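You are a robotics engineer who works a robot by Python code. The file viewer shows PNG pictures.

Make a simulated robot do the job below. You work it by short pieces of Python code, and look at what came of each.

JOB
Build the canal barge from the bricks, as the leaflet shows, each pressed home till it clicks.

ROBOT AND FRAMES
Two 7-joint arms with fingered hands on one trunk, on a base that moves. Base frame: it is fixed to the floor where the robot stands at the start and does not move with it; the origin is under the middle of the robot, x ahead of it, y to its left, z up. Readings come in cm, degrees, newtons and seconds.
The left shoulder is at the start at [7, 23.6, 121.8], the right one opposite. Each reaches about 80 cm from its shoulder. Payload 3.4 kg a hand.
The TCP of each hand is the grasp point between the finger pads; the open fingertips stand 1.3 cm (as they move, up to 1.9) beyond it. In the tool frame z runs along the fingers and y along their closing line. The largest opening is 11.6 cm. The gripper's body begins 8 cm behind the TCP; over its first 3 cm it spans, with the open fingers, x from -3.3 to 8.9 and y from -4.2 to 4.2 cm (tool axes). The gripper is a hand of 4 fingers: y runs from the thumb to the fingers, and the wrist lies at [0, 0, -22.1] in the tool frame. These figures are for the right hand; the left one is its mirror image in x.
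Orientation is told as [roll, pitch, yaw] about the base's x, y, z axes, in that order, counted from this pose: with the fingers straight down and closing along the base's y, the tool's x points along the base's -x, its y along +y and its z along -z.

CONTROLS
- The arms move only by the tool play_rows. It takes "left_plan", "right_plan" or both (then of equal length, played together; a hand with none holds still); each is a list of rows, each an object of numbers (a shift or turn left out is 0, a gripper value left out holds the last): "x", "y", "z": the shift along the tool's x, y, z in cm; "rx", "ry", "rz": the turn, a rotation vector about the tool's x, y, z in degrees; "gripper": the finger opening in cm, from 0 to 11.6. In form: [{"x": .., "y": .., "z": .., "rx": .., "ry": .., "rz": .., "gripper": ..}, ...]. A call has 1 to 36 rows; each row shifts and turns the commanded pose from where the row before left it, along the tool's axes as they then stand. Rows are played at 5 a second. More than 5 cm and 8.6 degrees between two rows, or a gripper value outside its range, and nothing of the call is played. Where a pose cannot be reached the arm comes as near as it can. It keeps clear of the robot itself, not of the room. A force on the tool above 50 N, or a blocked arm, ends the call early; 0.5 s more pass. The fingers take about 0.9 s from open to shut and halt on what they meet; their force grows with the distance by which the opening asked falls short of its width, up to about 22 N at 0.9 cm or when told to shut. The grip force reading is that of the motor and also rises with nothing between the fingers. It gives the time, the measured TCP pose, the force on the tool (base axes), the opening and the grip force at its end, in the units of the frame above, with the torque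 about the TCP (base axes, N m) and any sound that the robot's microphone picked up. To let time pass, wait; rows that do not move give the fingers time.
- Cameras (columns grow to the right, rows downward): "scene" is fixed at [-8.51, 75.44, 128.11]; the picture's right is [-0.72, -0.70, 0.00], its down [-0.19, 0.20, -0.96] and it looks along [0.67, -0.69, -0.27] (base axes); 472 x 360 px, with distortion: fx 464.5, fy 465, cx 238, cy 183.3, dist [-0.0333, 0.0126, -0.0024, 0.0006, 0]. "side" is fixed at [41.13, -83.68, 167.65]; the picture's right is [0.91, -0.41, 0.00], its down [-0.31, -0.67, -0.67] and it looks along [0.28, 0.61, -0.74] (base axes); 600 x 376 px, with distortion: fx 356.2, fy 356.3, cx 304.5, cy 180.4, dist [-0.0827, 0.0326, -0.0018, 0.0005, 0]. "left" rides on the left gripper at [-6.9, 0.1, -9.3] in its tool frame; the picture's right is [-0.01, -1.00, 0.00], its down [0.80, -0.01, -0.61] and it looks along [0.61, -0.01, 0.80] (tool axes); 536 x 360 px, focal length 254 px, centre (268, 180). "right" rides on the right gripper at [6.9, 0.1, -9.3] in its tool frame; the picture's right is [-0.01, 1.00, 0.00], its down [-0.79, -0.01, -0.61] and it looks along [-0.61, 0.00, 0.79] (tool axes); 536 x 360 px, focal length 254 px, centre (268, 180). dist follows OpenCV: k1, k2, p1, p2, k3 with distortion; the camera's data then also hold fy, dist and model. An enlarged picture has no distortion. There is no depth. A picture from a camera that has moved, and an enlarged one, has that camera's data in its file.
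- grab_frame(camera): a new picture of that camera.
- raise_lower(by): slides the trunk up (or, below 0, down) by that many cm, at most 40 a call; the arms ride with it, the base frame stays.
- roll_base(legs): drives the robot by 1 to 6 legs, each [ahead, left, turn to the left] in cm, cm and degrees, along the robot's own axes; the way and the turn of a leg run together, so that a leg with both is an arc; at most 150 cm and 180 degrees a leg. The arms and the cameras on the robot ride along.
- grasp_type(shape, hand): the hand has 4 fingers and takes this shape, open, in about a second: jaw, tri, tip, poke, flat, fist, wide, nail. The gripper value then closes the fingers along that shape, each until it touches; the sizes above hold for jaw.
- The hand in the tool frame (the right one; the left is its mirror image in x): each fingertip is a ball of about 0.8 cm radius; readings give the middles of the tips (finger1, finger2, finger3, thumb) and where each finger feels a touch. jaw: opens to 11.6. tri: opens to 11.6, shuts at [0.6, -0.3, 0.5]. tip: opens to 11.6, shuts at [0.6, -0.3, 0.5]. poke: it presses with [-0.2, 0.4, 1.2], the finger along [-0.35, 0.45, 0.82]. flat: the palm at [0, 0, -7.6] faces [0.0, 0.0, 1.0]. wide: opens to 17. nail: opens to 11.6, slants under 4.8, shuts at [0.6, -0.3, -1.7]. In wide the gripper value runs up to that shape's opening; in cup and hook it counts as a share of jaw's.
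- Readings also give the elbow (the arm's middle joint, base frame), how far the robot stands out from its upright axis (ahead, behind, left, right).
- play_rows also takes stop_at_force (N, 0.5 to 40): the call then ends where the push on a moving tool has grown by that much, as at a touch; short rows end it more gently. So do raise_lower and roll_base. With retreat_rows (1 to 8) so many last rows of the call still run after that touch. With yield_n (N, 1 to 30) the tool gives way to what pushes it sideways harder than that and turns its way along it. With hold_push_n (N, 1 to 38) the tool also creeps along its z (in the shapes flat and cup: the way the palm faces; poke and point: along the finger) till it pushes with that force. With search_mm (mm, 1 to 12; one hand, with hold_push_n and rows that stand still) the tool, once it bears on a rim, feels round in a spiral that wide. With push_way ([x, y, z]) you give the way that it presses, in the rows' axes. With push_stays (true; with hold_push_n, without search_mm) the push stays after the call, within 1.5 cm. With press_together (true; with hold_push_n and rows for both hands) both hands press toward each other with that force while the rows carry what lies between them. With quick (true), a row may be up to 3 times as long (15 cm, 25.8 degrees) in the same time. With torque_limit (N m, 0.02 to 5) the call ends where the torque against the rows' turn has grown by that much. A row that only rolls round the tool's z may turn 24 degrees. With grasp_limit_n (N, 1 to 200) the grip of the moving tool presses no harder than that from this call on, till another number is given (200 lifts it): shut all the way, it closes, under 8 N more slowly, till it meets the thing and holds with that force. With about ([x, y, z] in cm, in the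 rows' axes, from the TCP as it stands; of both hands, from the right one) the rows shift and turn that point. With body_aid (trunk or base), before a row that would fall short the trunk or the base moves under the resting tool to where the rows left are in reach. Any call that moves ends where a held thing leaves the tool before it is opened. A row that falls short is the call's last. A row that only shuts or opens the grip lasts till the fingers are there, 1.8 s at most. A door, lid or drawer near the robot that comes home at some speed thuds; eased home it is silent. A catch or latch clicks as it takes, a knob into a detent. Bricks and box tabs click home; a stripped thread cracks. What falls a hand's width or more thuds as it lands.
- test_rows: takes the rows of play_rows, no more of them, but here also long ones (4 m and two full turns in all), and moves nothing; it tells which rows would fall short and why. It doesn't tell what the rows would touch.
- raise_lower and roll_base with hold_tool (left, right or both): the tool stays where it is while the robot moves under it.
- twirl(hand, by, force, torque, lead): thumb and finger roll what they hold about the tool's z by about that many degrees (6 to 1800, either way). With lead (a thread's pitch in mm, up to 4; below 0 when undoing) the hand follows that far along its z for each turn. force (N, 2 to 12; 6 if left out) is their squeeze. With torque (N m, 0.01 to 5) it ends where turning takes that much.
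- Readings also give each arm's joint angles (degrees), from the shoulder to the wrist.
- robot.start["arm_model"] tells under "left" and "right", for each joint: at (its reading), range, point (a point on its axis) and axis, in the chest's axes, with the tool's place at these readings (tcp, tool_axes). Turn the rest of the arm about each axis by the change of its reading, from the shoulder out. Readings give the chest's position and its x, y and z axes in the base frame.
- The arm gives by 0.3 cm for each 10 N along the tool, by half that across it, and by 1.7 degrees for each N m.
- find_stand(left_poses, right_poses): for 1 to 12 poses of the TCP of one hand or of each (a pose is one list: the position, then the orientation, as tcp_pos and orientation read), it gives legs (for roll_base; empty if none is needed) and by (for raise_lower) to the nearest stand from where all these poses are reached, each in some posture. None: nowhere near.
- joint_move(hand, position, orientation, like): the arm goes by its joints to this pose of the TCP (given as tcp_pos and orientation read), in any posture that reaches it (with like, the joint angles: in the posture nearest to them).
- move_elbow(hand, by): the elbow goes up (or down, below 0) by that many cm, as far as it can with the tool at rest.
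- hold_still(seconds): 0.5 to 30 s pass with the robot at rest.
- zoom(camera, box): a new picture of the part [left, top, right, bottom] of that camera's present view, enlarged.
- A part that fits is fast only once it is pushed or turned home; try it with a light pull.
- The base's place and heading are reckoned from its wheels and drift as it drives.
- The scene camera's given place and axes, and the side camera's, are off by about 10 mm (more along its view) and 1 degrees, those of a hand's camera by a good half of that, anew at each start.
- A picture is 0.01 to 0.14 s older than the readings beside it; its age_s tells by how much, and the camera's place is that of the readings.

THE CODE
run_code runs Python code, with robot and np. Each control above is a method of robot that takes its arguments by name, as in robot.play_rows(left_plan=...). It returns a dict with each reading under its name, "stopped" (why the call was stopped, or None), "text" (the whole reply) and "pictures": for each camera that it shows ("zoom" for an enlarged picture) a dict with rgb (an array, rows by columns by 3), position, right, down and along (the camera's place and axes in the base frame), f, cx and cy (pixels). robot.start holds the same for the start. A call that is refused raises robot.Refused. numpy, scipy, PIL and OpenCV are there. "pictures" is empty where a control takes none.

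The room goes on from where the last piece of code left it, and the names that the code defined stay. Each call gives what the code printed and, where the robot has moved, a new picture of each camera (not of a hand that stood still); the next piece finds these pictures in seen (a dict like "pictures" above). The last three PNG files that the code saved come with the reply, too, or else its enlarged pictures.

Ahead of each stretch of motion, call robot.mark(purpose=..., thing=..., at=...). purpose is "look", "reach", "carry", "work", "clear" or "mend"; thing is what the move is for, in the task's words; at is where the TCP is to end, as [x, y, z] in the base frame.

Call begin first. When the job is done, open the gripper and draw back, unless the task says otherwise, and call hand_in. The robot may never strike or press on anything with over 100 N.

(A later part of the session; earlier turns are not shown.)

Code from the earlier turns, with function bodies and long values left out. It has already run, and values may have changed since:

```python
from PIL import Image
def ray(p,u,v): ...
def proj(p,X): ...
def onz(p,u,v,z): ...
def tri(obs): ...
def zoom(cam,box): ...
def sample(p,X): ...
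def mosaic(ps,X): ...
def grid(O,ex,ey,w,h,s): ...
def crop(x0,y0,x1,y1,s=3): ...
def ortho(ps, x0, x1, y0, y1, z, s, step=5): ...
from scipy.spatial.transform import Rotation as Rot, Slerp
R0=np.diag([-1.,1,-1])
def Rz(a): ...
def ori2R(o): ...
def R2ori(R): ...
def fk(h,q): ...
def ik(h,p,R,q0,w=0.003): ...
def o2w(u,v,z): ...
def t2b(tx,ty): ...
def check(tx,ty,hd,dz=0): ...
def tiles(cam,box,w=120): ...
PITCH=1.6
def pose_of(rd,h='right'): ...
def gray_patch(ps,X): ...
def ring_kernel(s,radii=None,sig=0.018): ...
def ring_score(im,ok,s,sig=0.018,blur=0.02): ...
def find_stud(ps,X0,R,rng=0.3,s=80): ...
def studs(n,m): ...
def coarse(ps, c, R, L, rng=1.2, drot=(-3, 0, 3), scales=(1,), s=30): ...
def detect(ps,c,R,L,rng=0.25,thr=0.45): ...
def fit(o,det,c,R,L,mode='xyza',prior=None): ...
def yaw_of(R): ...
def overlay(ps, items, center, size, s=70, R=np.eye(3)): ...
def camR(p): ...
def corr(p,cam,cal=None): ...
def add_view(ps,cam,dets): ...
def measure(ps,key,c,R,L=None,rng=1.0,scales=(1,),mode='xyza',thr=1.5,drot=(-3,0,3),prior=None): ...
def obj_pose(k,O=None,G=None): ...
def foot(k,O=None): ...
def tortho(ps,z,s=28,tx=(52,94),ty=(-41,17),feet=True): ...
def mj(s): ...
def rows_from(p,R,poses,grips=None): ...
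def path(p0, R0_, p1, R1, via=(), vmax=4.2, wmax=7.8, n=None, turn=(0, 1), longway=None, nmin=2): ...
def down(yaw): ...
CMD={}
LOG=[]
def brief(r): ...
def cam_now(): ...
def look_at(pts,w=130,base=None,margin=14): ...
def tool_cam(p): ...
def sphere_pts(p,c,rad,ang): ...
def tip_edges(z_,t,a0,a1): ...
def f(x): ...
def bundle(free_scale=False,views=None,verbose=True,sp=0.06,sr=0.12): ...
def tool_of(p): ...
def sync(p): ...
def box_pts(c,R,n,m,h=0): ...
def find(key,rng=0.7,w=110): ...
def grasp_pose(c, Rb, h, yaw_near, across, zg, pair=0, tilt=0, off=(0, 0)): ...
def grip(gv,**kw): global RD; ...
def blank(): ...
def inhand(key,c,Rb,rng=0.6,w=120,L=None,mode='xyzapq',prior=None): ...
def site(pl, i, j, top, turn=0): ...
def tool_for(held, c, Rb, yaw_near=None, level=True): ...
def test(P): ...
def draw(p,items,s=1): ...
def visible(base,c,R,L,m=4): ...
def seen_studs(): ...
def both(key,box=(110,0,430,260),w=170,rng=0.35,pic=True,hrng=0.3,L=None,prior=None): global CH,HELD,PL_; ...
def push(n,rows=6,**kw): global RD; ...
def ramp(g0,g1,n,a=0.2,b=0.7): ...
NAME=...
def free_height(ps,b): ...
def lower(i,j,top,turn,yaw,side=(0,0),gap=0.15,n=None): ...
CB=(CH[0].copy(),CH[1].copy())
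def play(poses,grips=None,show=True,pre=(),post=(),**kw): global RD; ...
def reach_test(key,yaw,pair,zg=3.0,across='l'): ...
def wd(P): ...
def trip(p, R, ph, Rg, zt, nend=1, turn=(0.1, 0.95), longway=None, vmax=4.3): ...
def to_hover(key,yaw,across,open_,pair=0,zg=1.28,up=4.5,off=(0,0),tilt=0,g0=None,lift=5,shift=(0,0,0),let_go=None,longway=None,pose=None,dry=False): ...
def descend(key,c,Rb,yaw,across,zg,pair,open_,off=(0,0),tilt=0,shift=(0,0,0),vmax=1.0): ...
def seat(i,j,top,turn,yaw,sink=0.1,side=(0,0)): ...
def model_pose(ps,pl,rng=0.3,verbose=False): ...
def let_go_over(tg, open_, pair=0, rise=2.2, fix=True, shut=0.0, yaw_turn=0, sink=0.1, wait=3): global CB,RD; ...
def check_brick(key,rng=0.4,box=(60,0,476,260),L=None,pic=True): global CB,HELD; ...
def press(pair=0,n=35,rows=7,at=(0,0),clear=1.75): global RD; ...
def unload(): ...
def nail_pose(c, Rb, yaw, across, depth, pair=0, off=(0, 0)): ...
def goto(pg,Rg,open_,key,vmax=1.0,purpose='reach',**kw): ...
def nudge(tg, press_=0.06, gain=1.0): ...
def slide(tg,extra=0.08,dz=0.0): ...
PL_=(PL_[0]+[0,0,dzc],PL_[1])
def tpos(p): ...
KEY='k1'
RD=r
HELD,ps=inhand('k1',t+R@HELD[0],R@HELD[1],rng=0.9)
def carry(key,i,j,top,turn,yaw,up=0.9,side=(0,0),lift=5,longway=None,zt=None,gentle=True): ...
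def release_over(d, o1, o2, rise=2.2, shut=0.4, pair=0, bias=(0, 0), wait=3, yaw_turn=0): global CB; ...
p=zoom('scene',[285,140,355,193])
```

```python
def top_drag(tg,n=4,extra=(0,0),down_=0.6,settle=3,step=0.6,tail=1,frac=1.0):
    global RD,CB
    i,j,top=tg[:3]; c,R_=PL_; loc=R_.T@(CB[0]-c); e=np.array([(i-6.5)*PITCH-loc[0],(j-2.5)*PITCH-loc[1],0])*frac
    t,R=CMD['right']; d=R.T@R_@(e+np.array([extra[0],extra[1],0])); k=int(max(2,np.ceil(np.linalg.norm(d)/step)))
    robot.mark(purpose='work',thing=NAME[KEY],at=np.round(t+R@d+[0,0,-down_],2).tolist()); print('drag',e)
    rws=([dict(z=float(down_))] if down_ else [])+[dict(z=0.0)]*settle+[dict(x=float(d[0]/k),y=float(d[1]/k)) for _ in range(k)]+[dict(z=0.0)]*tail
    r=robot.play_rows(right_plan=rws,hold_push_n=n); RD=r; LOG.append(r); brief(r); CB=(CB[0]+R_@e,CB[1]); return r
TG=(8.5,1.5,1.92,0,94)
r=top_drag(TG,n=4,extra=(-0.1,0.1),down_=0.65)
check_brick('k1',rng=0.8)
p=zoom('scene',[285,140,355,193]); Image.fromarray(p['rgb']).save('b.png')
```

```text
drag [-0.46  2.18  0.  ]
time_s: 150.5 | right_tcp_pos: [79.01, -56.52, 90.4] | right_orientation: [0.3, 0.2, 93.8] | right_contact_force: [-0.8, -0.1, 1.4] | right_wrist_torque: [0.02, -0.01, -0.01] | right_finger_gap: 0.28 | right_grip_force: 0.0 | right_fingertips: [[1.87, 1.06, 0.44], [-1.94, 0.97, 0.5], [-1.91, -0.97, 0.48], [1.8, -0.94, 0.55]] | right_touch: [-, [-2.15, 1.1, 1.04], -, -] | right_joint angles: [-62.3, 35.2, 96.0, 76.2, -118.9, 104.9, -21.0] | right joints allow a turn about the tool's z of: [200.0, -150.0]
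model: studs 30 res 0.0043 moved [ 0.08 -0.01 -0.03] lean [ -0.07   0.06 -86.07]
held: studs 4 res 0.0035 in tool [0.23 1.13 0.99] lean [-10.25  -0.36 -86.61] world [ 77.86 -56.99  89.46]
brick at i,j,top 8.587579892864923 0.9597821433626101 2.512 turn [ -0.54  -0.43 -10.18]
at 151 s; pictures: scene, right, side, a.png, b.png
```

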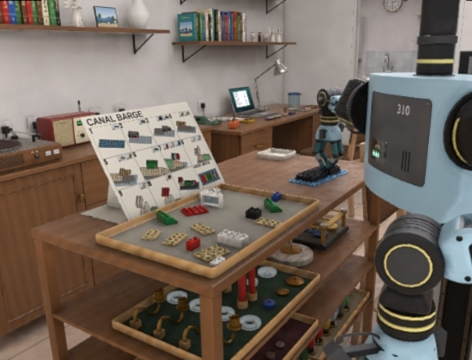

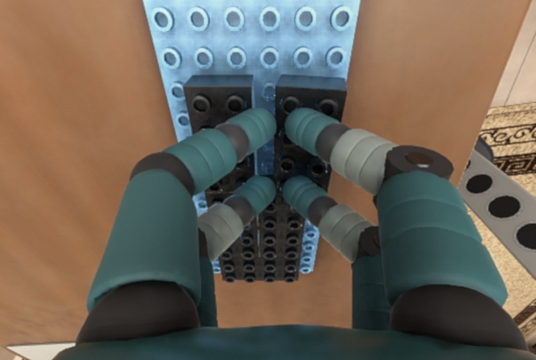

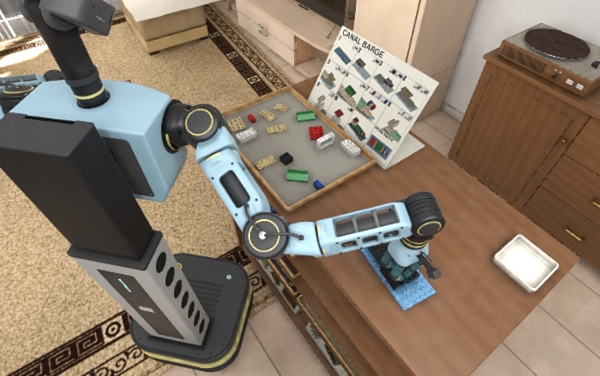

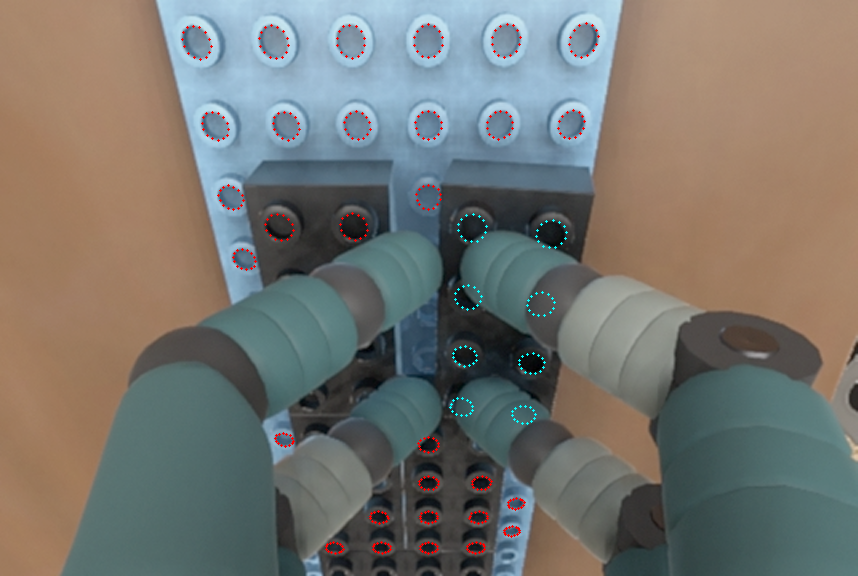

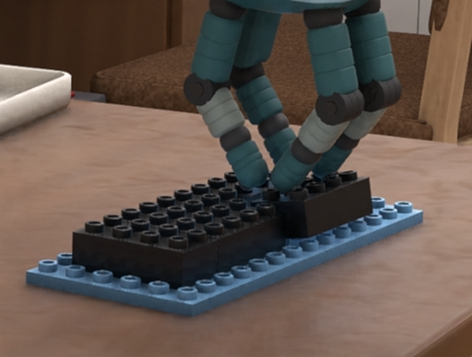

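```python
c,R_=PL_; t,R=CMD['right']
CB=(c+R_@np.array([(8.59-6.5)*PITCH,(0.71-2.5)*PITCH,2.33]),R_@Rz(-0.5))
R2=down(93.9)@Rot.from_euler('x',8,degrees=True).as_matrix()
near=CB[0]+R_@np.array([0,-1.0,0.8+0.55])       # middle of the near tips
tgt=near-R2@np.array([0,0.97,0.48])
P=path(t,R,tgt,R2,via=[np.r_[t[:2],tgt[2]+0.25]]*2,vmax=1.0,nmin=4,turn=(0.2,1))
print(t,tgt); test(P)
robot.mark(purpose='mend',thing=NAME['k1'],at=tgt.round(2).tolist())
r=play(P)
check_brick('k1',rng=0.6)
p=zoom('scene',[285,140,355,193]); Image.fromarray(p['rgb']).save('b.png')
```

```text
[ 78.98 -56.68  90.44] [ 77.36 -57.03  91.24]
['every row is in reach', 'right fingertips at the last pose, as now bent (base frame): [[76.6, -58.9, 90.6], [76.4, -55.2, 90.6], [78.4, -55.0, 90.8], [78.6, -58.7, 90.8]]']
time_s: 151.9 | right_tcp_pos: [77.5, -57.01, 91.15] | right_orientation: [-8.3, 0.1, 93.8] | right_contact_force: [-0.7, -0.1, -0.2] | right_wrist_torque: [0.01, -0.03, 0.0] | right_finger_gap: 0.28 | right_grip_force: 0.1 | right_fingertips: [[1.87, 1.06, 0.44], [-1.94, 0.97, 0.5], [-1.91, -0.97, 0.48], [1.8, -0.94, 0.55]] | right_joint angles: [-57.2, 26.8, 101.6, 85.7, -120.7, 103.7, -23.6] | right joints allow a turn about the tool's z of: [210.0, -150.0]
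   reading - command [ 0.14  0.02 -0.09] [-0.08 -0.31 -0.1 ]
model: studs 26 res 0.0049 moved [0.07 0.06 0.01] lean [ -0.03  -0.13 -86.17]
held: studs 3 res 0.0005 in tool [-0.12  0.11  1.81] lean [ -0.48   0.17 -85.75] world [ 77.51 -56.87  89.28]
brick at i,j,top 8.536940633976284 0.7072825146513622 2.314 turn [ 0.41  0.3  -0.46]
at 152 s; pictures: scene, right, side, a.png, b.png
```

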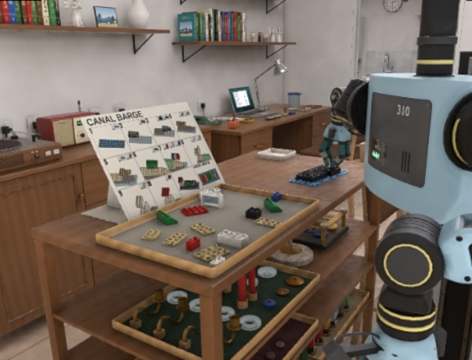

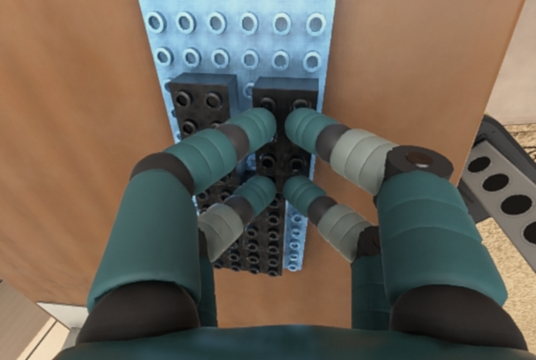

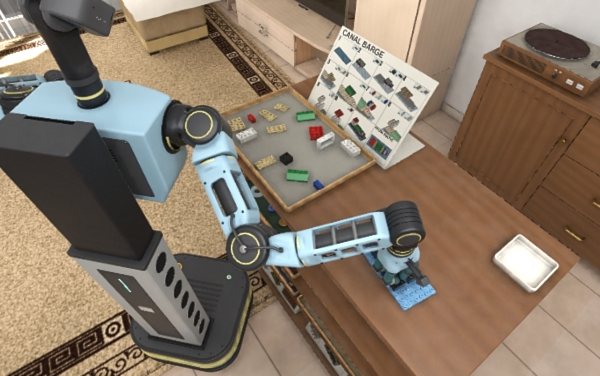

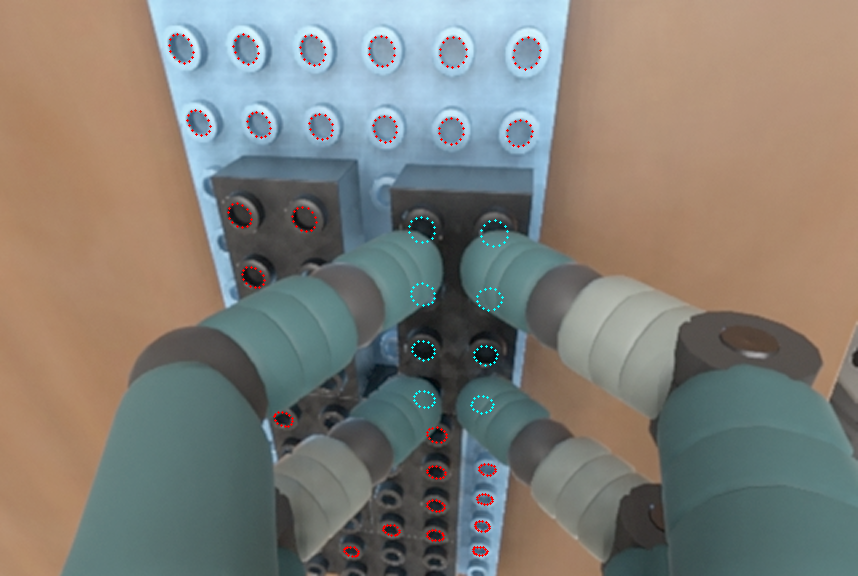

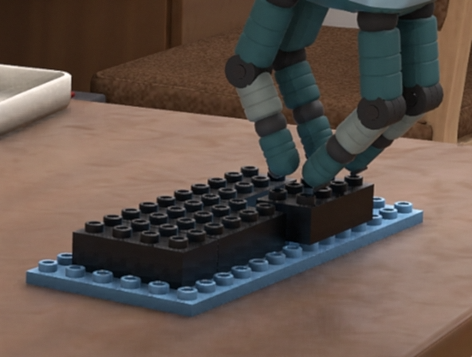

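```python
def top_drag(tg,n=4,extra=(0,0),first=(0,0,-0.6),settle=3,step=0.4,tail=1,frac=1.0):
    global RD,CB
    i,j,top=tg[:3]; c,R_=PL_; loc=R_.T@(CB[0]-c); e=np.array([(i-6.5)*PITCH-loc[0],(j-2.5)*PITCH-loc[1],0])*frac
    t,R=CMD['right']; d=R.T@R_@(e+np.array([extra[0],extra[1],0])); k=int(max(2,np.ceil(np.linalg.norm(d)/step))); f=R.T@R_@np.array(first,float)
    robot.mark(purpose='work',thing=NAME[KEY],at=np.round(t+R@(d+f),2).tolist()); print('drag',e)
    row=lambda v:dict(x=float(v[0]),y=float(v[1]),z=float(v[2]))
    rws=([row(f)] if np.any(f) else [])+[dict(z=0.0)]*settle+[row(d/k) for _ in range(k)]+[dict(z=0.0)]*tail
    r=robot.play_rows(right_plan=rws,hold_push_n=n,push_way=(R.T@np.array([0,0,-1.0])).round(4).tolist()); RD=r; LOG.append(r); brief(r); CB=(CB[0]+R_@e,CB[1]); return r
r=top_drag(TG,n=4,extra=(0.0,0.15),first=(0,-0.2,-0.6),step=0.3)
check_brick('k1',rng=0.8)
p=zoom('scene',[285,140,355,193]); Image.fromarray(p['rgb']).save('b.png')
```

```text
drag [-0.06  1.27  0.  ]
time_s: 154.6 | right_tcp_pos: [78.54, -56.8, 90.77] | right_orientation: [-8.3, 0.1, 93.9] | right_contact_force: [-0.3, 0.4, -0.9] | right_wrist_torque: [-0.02, -0.04, -0.01] | right_finger_gap: 0.28 | right_grip_force: 0.0 | right_fingertips: [[1.87, 1.03, 0.46], [-1.94, 0.97, 0.5], [-1.91, -0.97, 0.48], [1.8, -0.94, 0.55]] | right_joint angles: [-57.2, 28.7, 100.5, 83.8, -120.8, 102.7, -23.1] | right joints allow a turn about the tool's z of: [210.0, -150.0]
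model: studs 26 res 0.005 moved [-0.07 -0.03  0.04] lean [ -0.07  -0.01 -86.04]
held: studs 3 res 0.0062 in tool [-0.   -0.43  1.57] lean [ -0.5   -0.54 -85.21] world [ 79.09 -56.8   89.43]
brick at i,j,top 8.536348170431204 1.7315867453373237 2.427 turn [ 0.83 -0.53 -0.44]
at 155 s; pictures: scene, right, side, a.png, b.png
```

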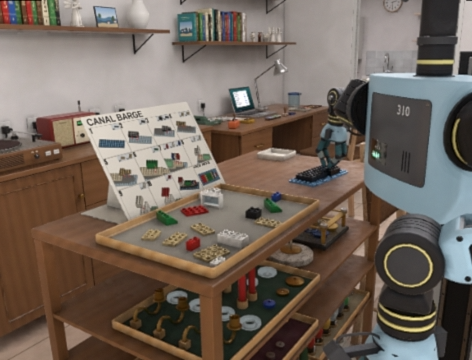

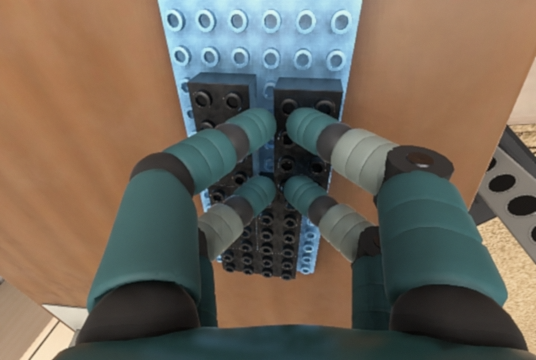

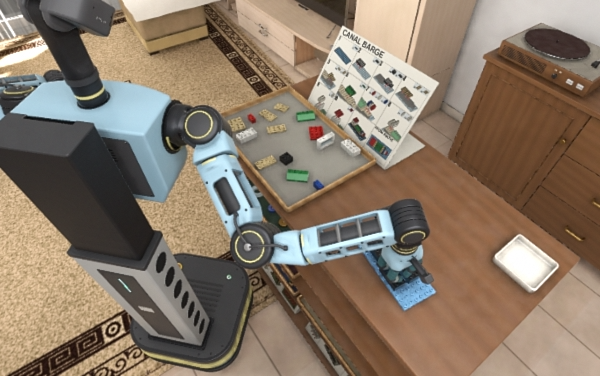

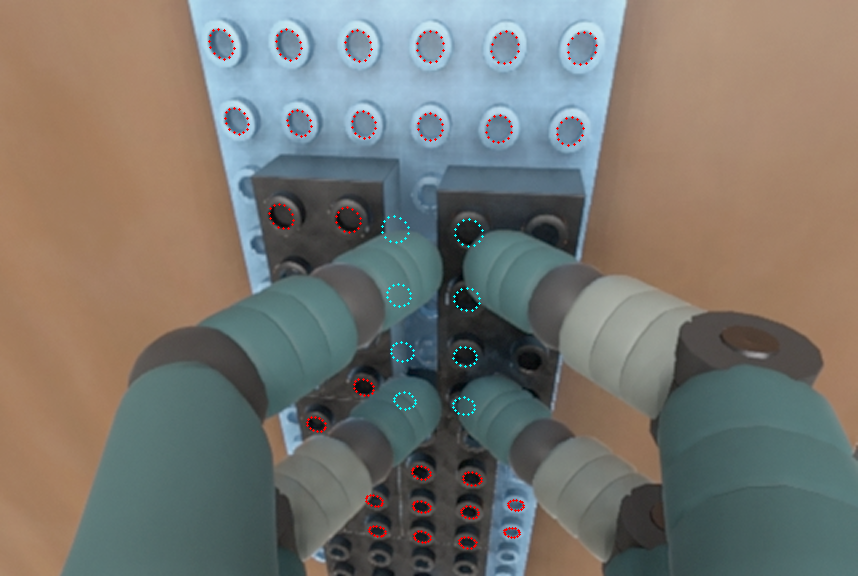

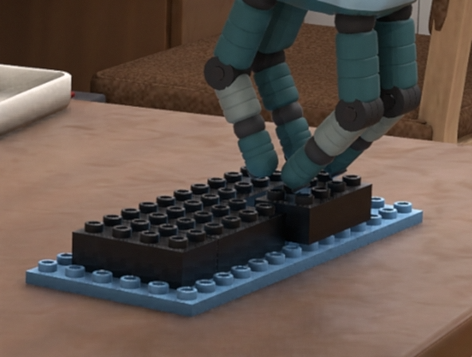

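```python
c,R_=PL_; t,R=CMD['right']
CB=(c+R_@np.array([(8.54-6.5)*PITCH,(0.72-2.5)*PITCH,2.33]),R_@Rz(0.3))
near=CB[0]+R_@np.array([0,-1.15,0]); tgt=near-R@np.array([0,1.0,0.48]); tgt[2]=90.42
P=[(t+[0,0,.2],R),(np.r_[(t[:2]+tgt[:2])/2,t[2]+.25],R),(np.r_[tgt[:2],t[2]+.1],R),(np.r_[tgt[:2],90.6],R),(tgt,R),(tgt,R),(tgt,R)]
robot.mark(purpose='mend',thing=NAME['k1'],at=tgt.round(2).tolist())
r=play(P)
check_brick('k1',rng=0.3)
p=zoom('scene',[285,140,355,193]); Image.fromarray(p['rgb']).save('b.png')
```

```text
time_s: 156.7 | right_tcp_pos: [77.35, -56.94, 90.76] | right_orientation: [-8.3, 0.3, 93.9] | right_contact_force: [0.4, -0.3, 9.4] | right_mean force: [-0.52, 0.28, 8.67] | right_wrist_torque: [-0.06, 0.02, -0.03] | right_finger_gap: 0.28 | right_grip_force: 0.0 | right_fingertips: [[1.91, 0.89, 0.38], [-1.9, 0.8, 0.41], [-1.91, -0.97, 0.48], [1.8, -0.94, 0.55]] | right_touch: [[2.06, 0.87, 1.3], [-2.06, 0.73, 1.29], -, -] | right_joint angles: [-57.5, 26.6, 100.8, 85.4, -120.5, 102.7, -23.5] | right joints allow a turn about the tool's z of: [210.0, -150.0]
   reading - command [ 0.1  -0.01  0.34] [-0.26 -0.03  0.07]
model: studs 25 res 0.006 moved [-0.02  0.07  0.  ] lean [ -0.01  -0.09 -86.1 ]
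held: studs 2 res 0.0001 in tool [-0.17 -0.04  1.6 ] lean [ -0.03  -0.01 -85.42] world [ 77.47 -56.74  89.26]
brick at i,j,top 8.47651202912384 0.7396377802527461 2.251 turn [ 0.68  0.07 -0.02]
at 157 s; pictures: scene, right, side, a.png, b.png
```

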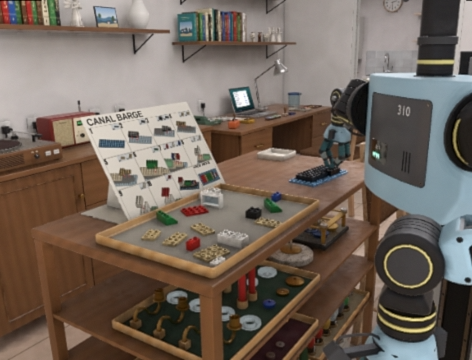

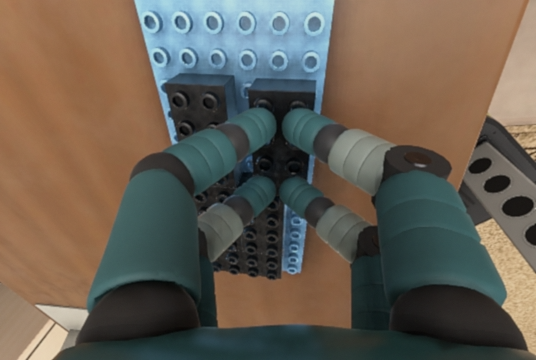

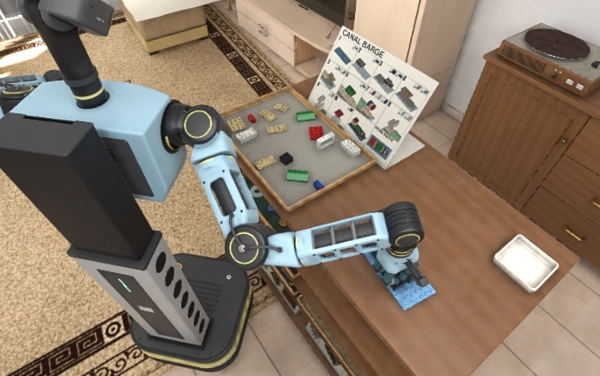

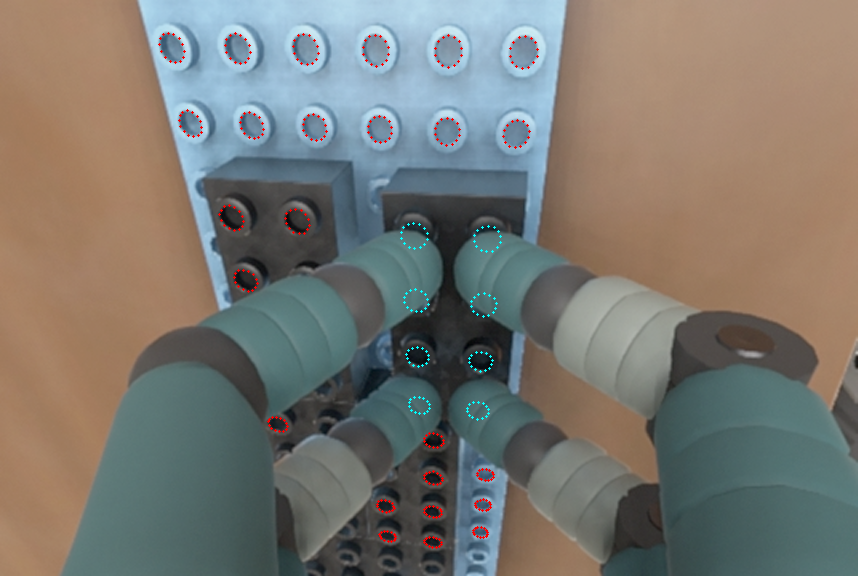

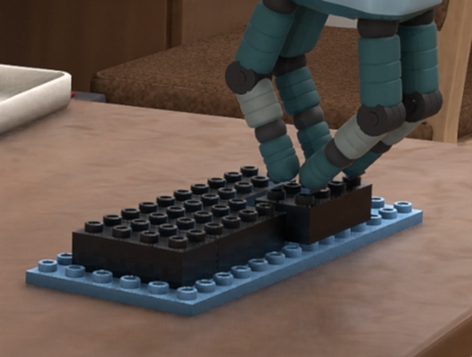

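```python
c,R_=PL_; t,R=CMD['right']; d=R_@np.array([0,1.45,0]); up=np.array([0,0,0.13])
P=[(t+up+d*s,R) for s in (0.08,0.25,0.5,0.75,0.92,1.0,1.0,1.0)]
robot.mark(purpose='work',thing=NAME['k1'],at=(t+d).round(2).tolist())
r=play(P)
CB=(c+R_@np.array([(8.52-6.5)*PITCH,(1.45-2.5)*PITCH,2.3]),R_)
check_brick('k1',rng=0.7)
p=zoom('scene',[285,140,355,193]); Image.fromarray(p['rgb']).save('b.png')
```

```text
time_s: 159.0 | right_tcp_pos: [78.67, -56.76, 90.62] | right_orientation: [-8.2, 0.2, 93.8] | right_contact_force: [-1.7, -0.1, 3.1] | right_mean force: [-1.05, 0.14, 4.69] | right_wrist_torque: [-0.06, 0.03, -0.02] | right_finger_gap: 0.26 | right_grip_force: 0.0 | right_fingertips: [[1.93, 0.83, 0.42], [-1.87, 0.92, 0.55], [-1.91, -0.97, 0.48], [1.8, -0.94, 0.55]] | right_touch: [[2.06, 1.03, 1.03], -, -, -] | right_joint angles: [-57.4, 29.0, 99.8, 83.1, -120.7, 101.9, -22.9] | right joints allow a turn about the tool's z of: [210.0, -150.0]
   reading - command [ 0.01  0.05 -0.35] [0.07 0.17 0.02]
model: studs 23 res 0.0045 moved [ 0.09 -0.16 -0.02] lean [ -0.06   0.   -86.15]
held: studs 3 res 0.0029 in tool [-0.03  1.13  0.98] lean [ -9.67  -0.1  -85.51] world [ 77.77 -56.96  89.44]
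brick at i,j,top 8.528010293002684 0.866015617700759 2.458 turn [ 0.64 -0.11 -9.61]
at 159 s; pictures: scene, right, side, a.png, b.png
```

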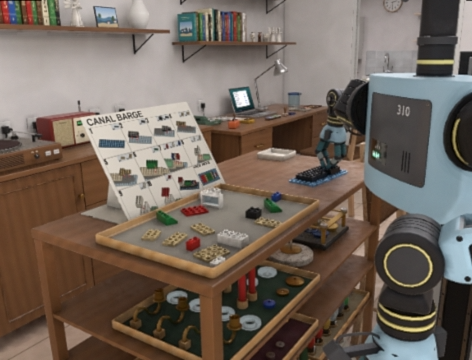

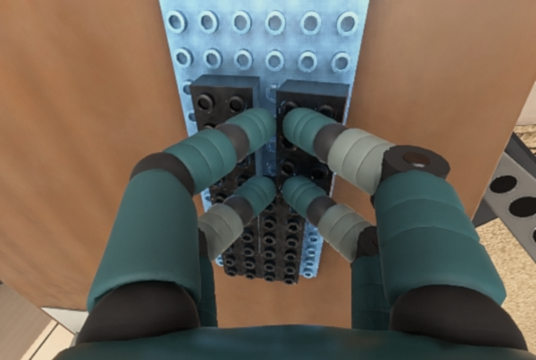

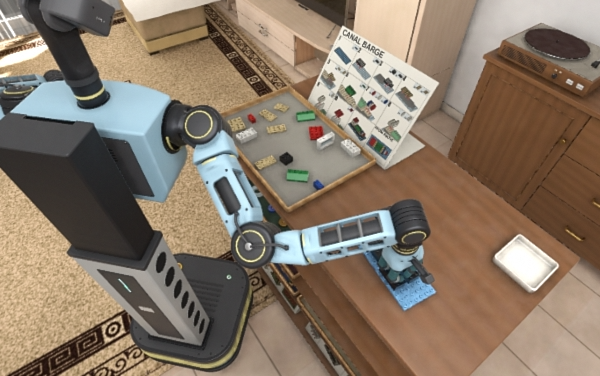

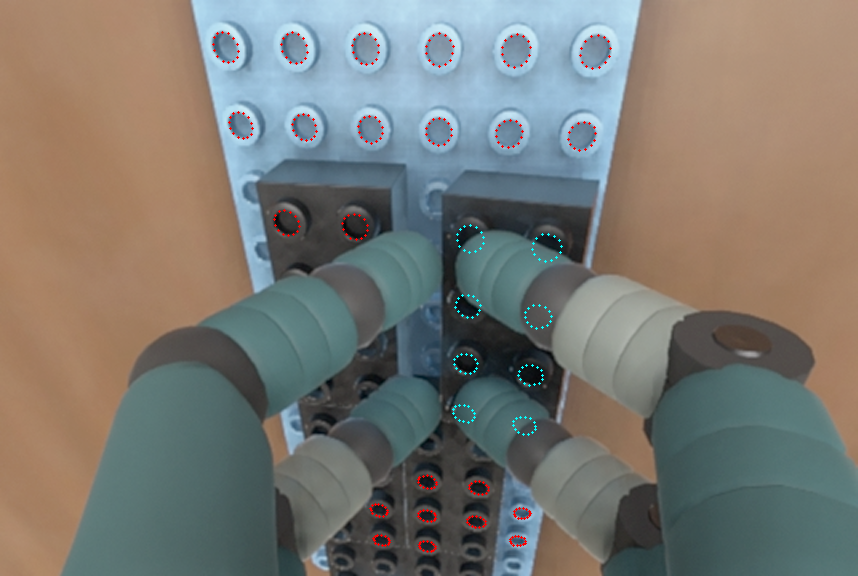

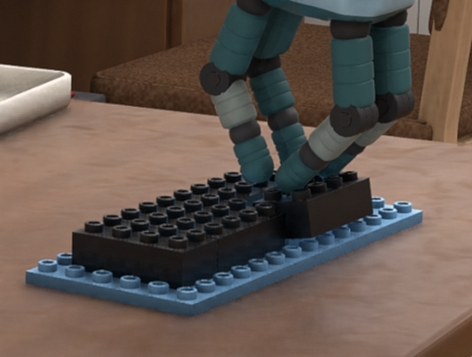

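```python
c,R_=PL_; t,R=CMD['right']
R2=down(93.9)@Rot.from_euler('x',3,degrees=True).as_matrix()
GAP=8.9
near=c+R_@np.array([(8.5-6.5)*PITCH,-4.95-0.75,1.05])
tgt=near-R2@np.array([0,GAP/2+0.75,0.5]); hi=np.r_[tgt[:2],t[2]+1.1]
P1=[(t+[0,0,0.5],R),(t+[0,0,1.0],R)]+path(t+[0,0,1.0],R,hi,R2,vmax=1.0,nmin=4)
print(t,hi,tgt); test(P1+[(tgt,R2)])
robot.mark(purpose='mend',thing=NAME['k1'],at=tgt.round(2).tolist())
r=play(P1,[None,None,3.0,6.0,GAP,GAP])
CB=(c+R_@np.array([(8.53-6.5)*PITCH,(0.68-2.5)*PITCH,2.33]),R_)
check_brick('k1',rng=0.6)
p=zoom('scene',[285,140,355,193]); Image.fromarray(p['rgb']).save('b.png')
```

```text
[ 78.75 -56.93  90.57] [ 79.84 -56.77  91.67] [ 79.84 -56.77  88.81]
['every row is in reach', 'right fingertips at the last pose, as now bent (base frame): [[79.2, -58.7, 88.2], [78.9, -54.9, 88.1], [80.8, -54.7, 88.2], [81.0, -58.4, 88.2]]']
time_s: 160.8 | right_tcp_pos: [79.85, -56.72, 91.52] | right_orientation: [-3.4, 0.1, 94.2] | right_contact_force: [1.0, -0.1, -0.3] | right_wrist_torque: [-0.01, 0.01, 0.01] | right_finger_gap: 8.85 | right_grip_force: 0.1 | right_fingertips: [[1.92, 5.18, 0.49], [-1.89, 5.19, 0.5], [-1.88, -5.2, 0.43], [1.78, -5.22, 0.41]] | right_joint angles: [-60.3, 34.9, 99.0, 77.5, -120.2, 105.1, -22.1] | right joints allow a turn about the tool's z of: [200.0, -150.0]
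   reading - command [ 0.01  0.05 -0.15] [-0.07 -0.41  0.3 ]
model: studs 60 res 0.0048 moved [-0.04  0.08  0.02] lean [ -0.01   0.06 -86.03]
held: studs 8 res 0.0016 in tool [0.01 2.19 2.01] lean [-12.46   0.19 -86.08] world [ 77.67 -56.88  89.43]
brick at i,j,top 8.51546230074779 0.824859370672596 2.427 turn [ -0.05   0.13 -12.45]
at 161 s; pictures: scene, right, side, a.png, b.png
```

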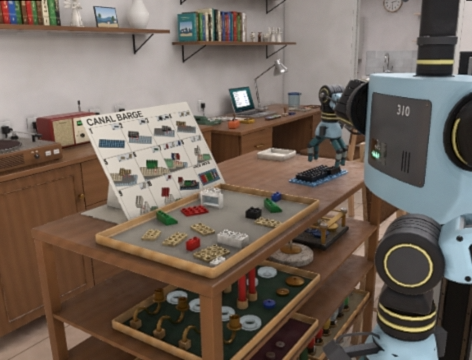

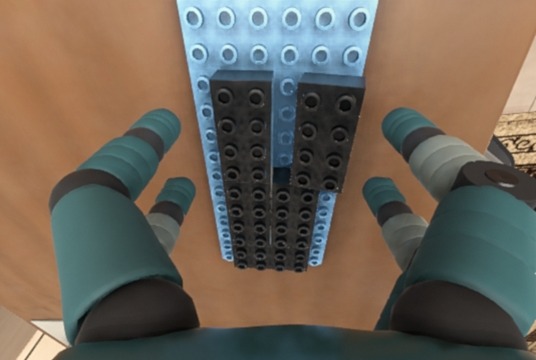

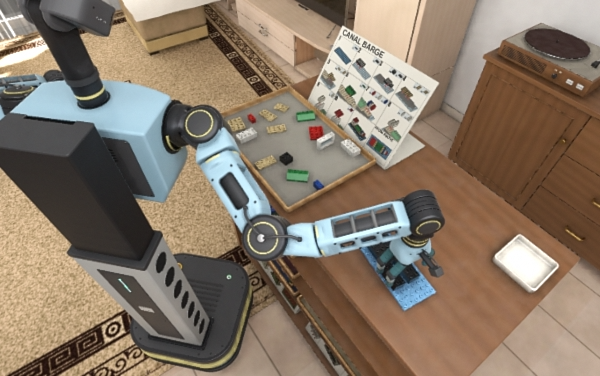

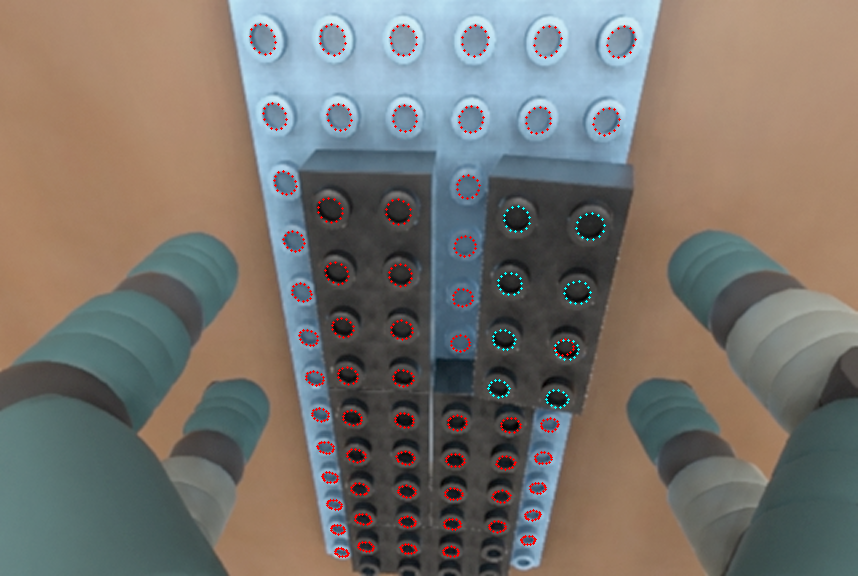

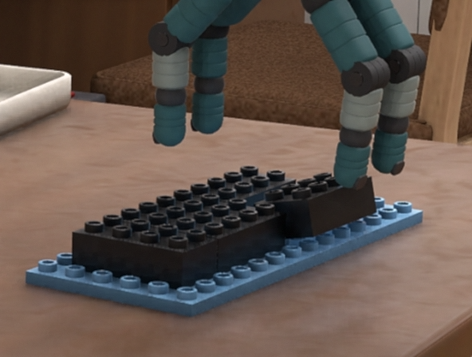

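```python
c,R_=PL_; t,R=CMD['right']; R2=down(94.0)
def at(i,y,h): return c+R_@np.array([(i-6.5)*PITCH,y,h+0.5])
P=path(t,R,at(8.5,-0.7,1.65),R2,vmax=1.1,nmin=4); G=ramp(8.9,8.4,len(P),0.5,1.0); G=[8.9]*(len(P)-1)+[8.4]
P+=[(at(8.5,-0.7,1.55),R2),(at(8.5,-0.68,1.4),R2),(at(8.5,-0.62,1.2),R2),(at(8.5,-0.58,1.05),R2),(at(8.5,-0.58,1.05),R2)]
G+=[7.9,7.5,7.15,7.15,7.15]
robot.mark(purpose='mend',thing=NAME['k1'],at=P[-1][0].round(2).tolist())
r=play(P,G)
CB=(c+R_@np.array([(8.52-6.5)*PITCH,(0.78-2.5)*PITCH,2.35]),R_)
check_brick('k1',rng=0.5)
p=zoom('scene',[285,140,355,193]); Image.fromarray(p['rgb']).save('b.png')
```

```text
time_s: 163.9 | right_tcp_pos: [79.74, -56.67, 88.77] | right_orientation: [0.4, 0.3, 94.2] | right_contact_force: [0.5, -2.0, 3.5] | right_wrist_torque: [-0.02, 0.19, 0.0] | right_finger_gap: 7.21 | right_grip_force: 10.3 | right_fingertips: [[1.95, 4.16, 0.5], [-1.89, 4.16, 0.5], [-1.95, -4.29, 0.48], [1.96, -4.32, 0.43]] | right_touch: [[1.88, 3.71, 0.62], [-1.92, 3.65, 0.55], [-1.85, -3.8, 0.59], [1.92, -3.89, 0.54]] | right_joint angles: [-59.8, 36.3, 94.0, 73.9, -121.3, 103.3, -22.1] | right joints allow a turn about the tool's z of: [210.0, -150.0] | stopped in row 9 (right hand): the held thing left the tool; the commanded pose is now the measured one
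   reading - command [-0.02  0.03  0.22] [-0.33  0.38  0.2 ]
model: studs 37 res 0.0066 moved [ 0.02  0.18 -0.01] lean [  0.55  -0.03 -85.41]
held: studs 8 res 0.0019 in tool [-0.04  1.83 -0.72] lean [ -9.68   0.12 -85.39] world [ 77.95 -56.66  89.42]
brick at i,j,top 8.489477206094271 0.9829706747348133 2.455 turn [  0.02   0.15 -10.23]
at 164 s; pictures: scene, right, side, a.png, b.png
```

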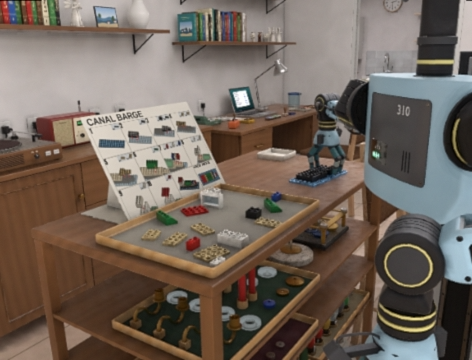

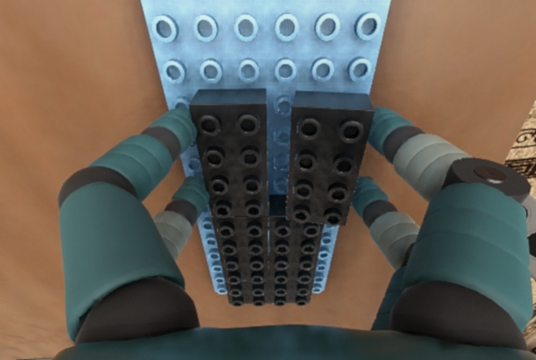

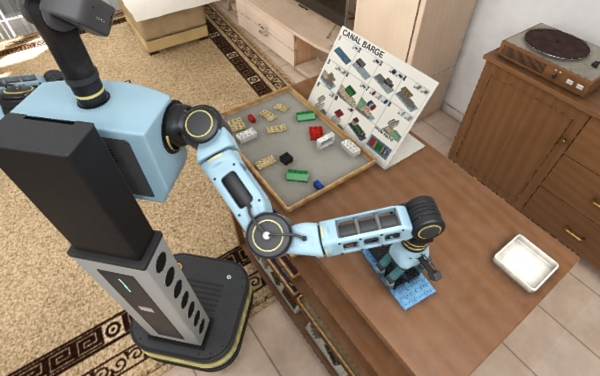

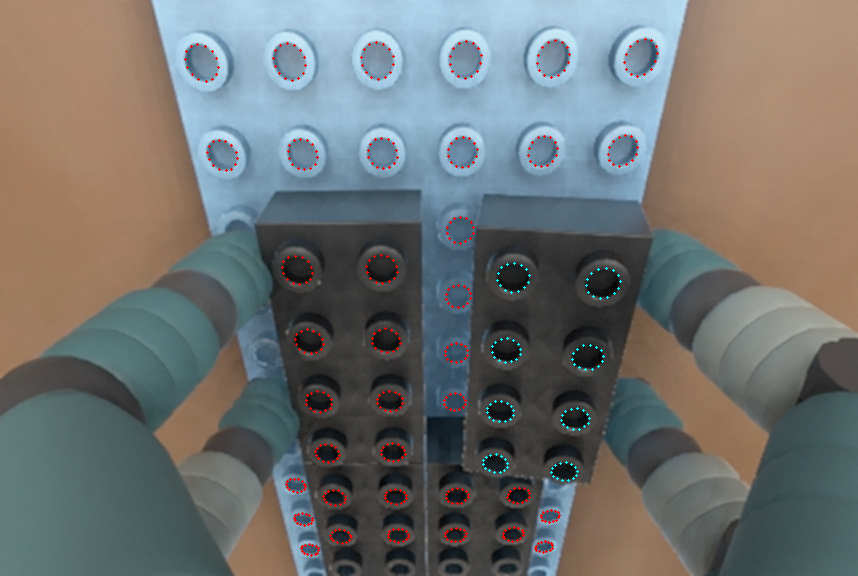

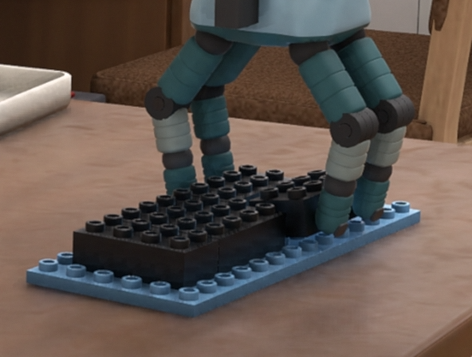

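```python
c,R_=PL_; t,R=CMD['right']; R2=down(94.4)@Rot.from_euler('x',4.5,degrees=True).as_matrix()
Rm=Slerp([0,1],Rot.from_matrix([R,R2]))(0.5).as_matrix()
t2=t+[0,0,-0.28]
P=[((t+t2)/2,Rm),(t2,R2),(t2,R2),(t2,R2),(t2,R2),(t2,R2)]
robot.mark(purpose='mend',thing=NAME['k1'],at=t2.round(2).tolist())
r=play(P,[None,None,7.5,8.0,8.0,8.0])
CB=(c+R_@np.array([(8.5-6.5)*PITCH,(0.8-2.5)*PITCH,2.35]),R_)
check_brick('k1',rng=0.5)
p=zoom('scene',[285,140,355,193]); Image.fromarray(p['rgb']).save('b.png')
```

```text
time_s: 165.5 | right_tcp_pos: [79.73, -56.65, 88.44] | right_orientation: [-4.5, 0.1, 94.2] | right_contact_force: [-0.7, -1.1, 0.0] | right_mean force: [0.08, 0.42, 0.21] | right_wrist_torque: [0.01, -0.02, -0.01] | right_finger_gap: 7.96 | right_grip_force: 0.0 | right_fingertips: [[1.94, 4.77, 0.49], [-1.81, 4.67, 0.53], [-1.86, -4.72, 0.54], [1.84, -4.65, 0.49]] | right_joint angles: [-58.2, 32.3, 95.1, 78.0, -120.8, 100.2, -22.6] | right joints allow a turn about the tool's z of: [210.0, -150.0]
   reading - command [-0.04 -0.08  0.03] [-0.1  -0.01 -0.2 ]
model: studs 35 res 0.0076 moved [-0.15 -0.15 -0.05] lean [  0.12   0.03 -86.16]
held: studs 8 res 0.0011 in tool [-0.08  1.79 -1.12] lean [ -0.13   0.05 -85.61] world [ 77.9  -56.77  89.3 ]
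brick at i,j,top 8.489628926106603 1.059863844196061 2.365 turn [ 0.56  0.01 -0.24]
at 166 s; pictures: scene, right, side, a.png, b.png
```

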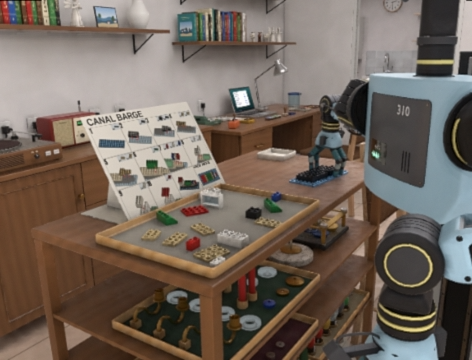

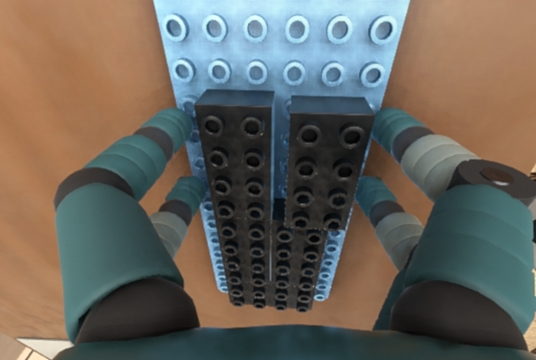

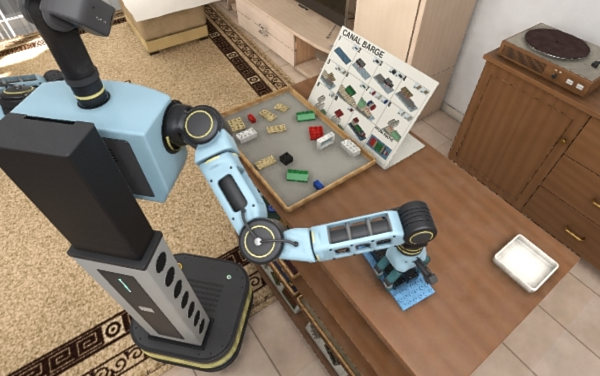

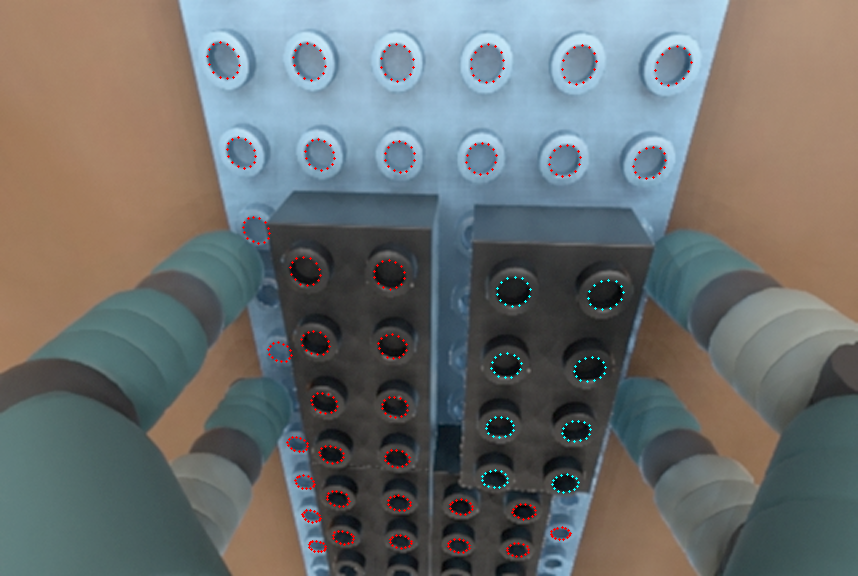

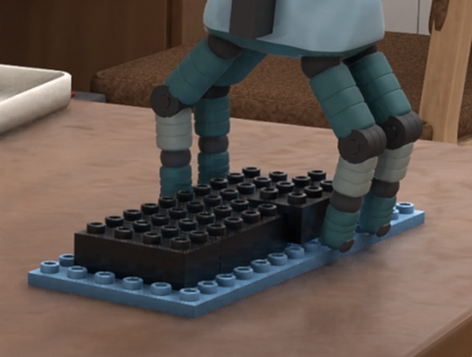

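```python
c,R_=PL_; t,R=CMD['right']; R2=down(94.0)@Rot.from_euler('x',2,degrees=True).as_matrix()
loc=R_.T@(t-c); print(loc)
P=[(at(8.5,y,1.15),R2) for y in (-0.5,-0.38,-0.22,-0.08,0,0,0)]
robot.mark(purpose='work',thing=NAME['k1'],at=P[-1][0].round(2).tolist())
r=play(P,[None,7.4,6.95,6.55,6.15,6.15,6.15])
CB=(c+R_@np.array([(8.5-6.5)*PITCH,(1.5-2.5)*PITCH,2.3]),R_)
check_brick('k1',rng=0.5)
p=zoom('scene',[285,140,355,193]); Image.fromarray(p['rgb']).save('b.png')
```

```text
[ 3.26 -0.43  1.38]
time_s: 167.8 | right_tcp_pos: [80.26, -56.47, 88.66] | right_orientation: [-2.4, -0.1, 94.2] | right_contact_force: [0.0, 0.0, -0.2] | right_mean force: [-0.33, -0.2, -0.1] | right_wrist_torque: [0.01, -0.01, -0.02] | right_finger_gap: 6.25 | right_grip_force: 0.1 | right_fingertips: [[1.87, 3.98, 0.52], [-1.94, 3.88, 0.53], [-1.9, -3.94, 0.48], [1.91, -3.95, 0.55]] | right_touch: [-, [-1.86, 3.18, 0.51], -, -] | right_joint angles: [-59.1, 35.0, 94.5, 75.4, -120.6, 101.5, -22.2] | right joints allow a turn about the tool's z of: [210.0, -150.0]
   reading - command [0.06 0.16 0.07] [ 0.13 -0.39  0.2 ]
model: studs 36 res 0.0072 moved [-0.03  0.21  0.  ] lean [  0.09   0.02 -85.58]
held: studs 8 res 0.0014 in tool [ 0.01  1.5  -0.68] lean [ -1.34   0.19 -85.58] world [ 78.67 -56.55  89.21]
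brick at i,j,top 8.501560562933632 1.5357674067112026 2.277 turn [ 0.    0.17 -1.43]
at 168 s; pictures: scene, right, side, a.png, b.png
```

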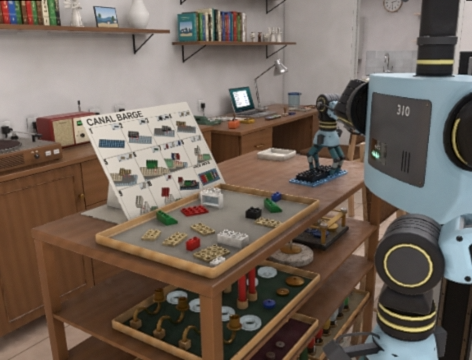

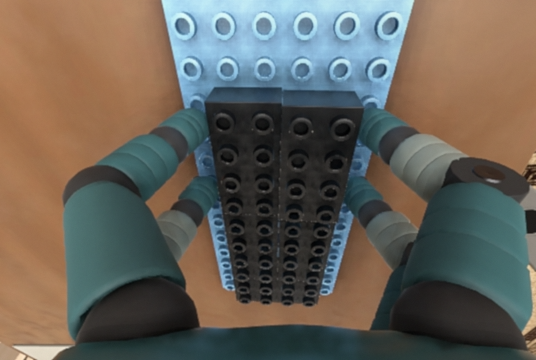

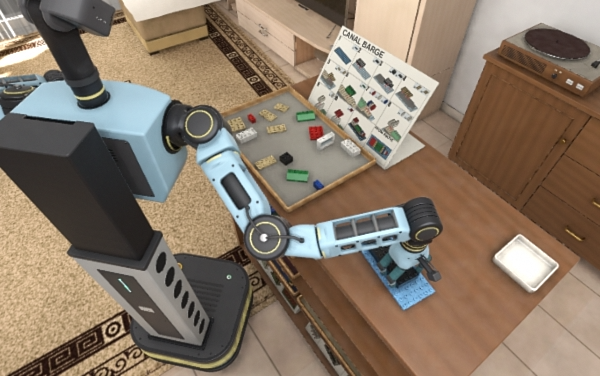

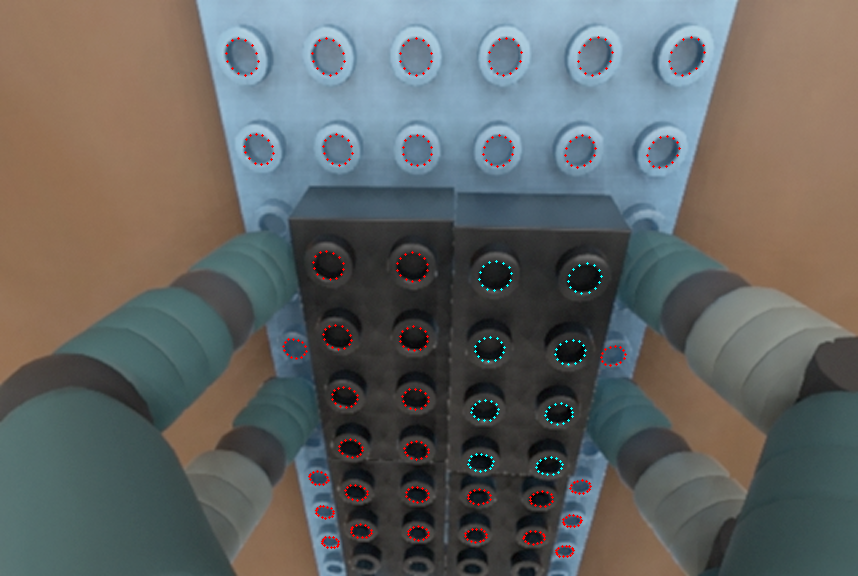

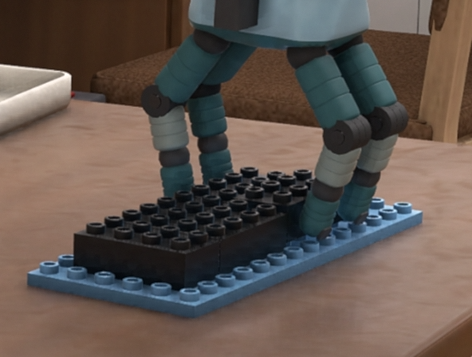

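```python
CH=site(PL_,8.5,1.5,2.27)
r=release_over((0,0,0),7.0,7.0,rise=2.15,shut=0.0,wait=1)
check_brick('k1',rng=0.3,pic=False)
CB=site(PL_,8.5,1.5,2.27)
r=press(0,38,9)
CB=site(PL_,8.5,1.5,1.95); check_brick('k1',rng=0.3)
p=zoom('scene',[285,140,355,193]); Image.fromarray(p['rgb']).save('b.png')
```

```text
time_s: 172.9 | right_tcp_pos: [78.7, -56.59, 91.29] | right_orientation: [-0.1, -0.2, 94.1] | right_contact_force: [0.2, 0.2, 0.3] | right_wrist_torque: [0.02, 0.0, 0.02] | right_finger_gap: 0.0 | right_grip_force: 21.5 | right_fingertips: [[1.92, 0.65, 0.48], [-1.86, 0.53, 0.55], [-1.86, -0.68, 0.51], [1.85, -0.38, 0.42]] | right_joint angles: [-62.5, 34.7, 97.9, 77.4, -118.8, 106.4, -21.5] | right joints allow a turn about the tool's z of: [200.0, -150.0]
   reading - command [ 0.09 -0.04 -0.07] [ 0.21 -0.09 -0.13]
model: studs 27 res 0.004 moved [0.05 0.02 0.06] lean [  0.02  -0.03 -85.63]
held: studs 4 res 0.0042 in tool [ 0.01 -0.04  2.  ] lean [ -1.55  -0.96 -85.48] world [ 78.72 -56.6   89.39]
brick at i,j,top 8.544313718617865 1.5331787157992212 2.392 turn [ 0.15 -0.93 -1.56]
shift [-0.06 -0.01  2.12]
time_s: 175.4 | right_tcp_pos: [78.59, -56.51, 90.32] | right_orientation: [-0.4, -0.3, 94.2] | right_contact_force: [2.6, -6.7, 38.6] | right_mean force: [0.97, -4.18, 27.82] | right_wrist_torque: [0.31, 0.03, -0.05] | right_finger_gap: 0.0 | right_grip_force: 22.1 | right_fingertips: [[1.85, 0.51, 0.38], [-1.83, 0.4, 0.41], [-1.96, -0.47, 0.5], [1.9, -0.25, 0.48]] | right_joint angles: [-61.7, 35.0, 96.0, 75.4, -118.9, 104.2, -22.3] | right joints allow a turn about the tool's z of: [210.0, -150.0] | heard: click
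model: studs 28 res 0.0056 moved [ 0.  -0.1 -0.1] lean [  0.04   0.13 -85.67]
held: studs 2 res 0.0 in tool [ 0.02 -0.03  1.39] lean [  0.02  -0.05 -85.65] world [ 78.67 -56.66  88.86]
brick at i,j,top 8.51834431774317 1.5036875214378274 1.972 turn [ 0.03 -0.18 -0.02]
at 175 s; pictures: scene, right, side, a.png, b.png
```

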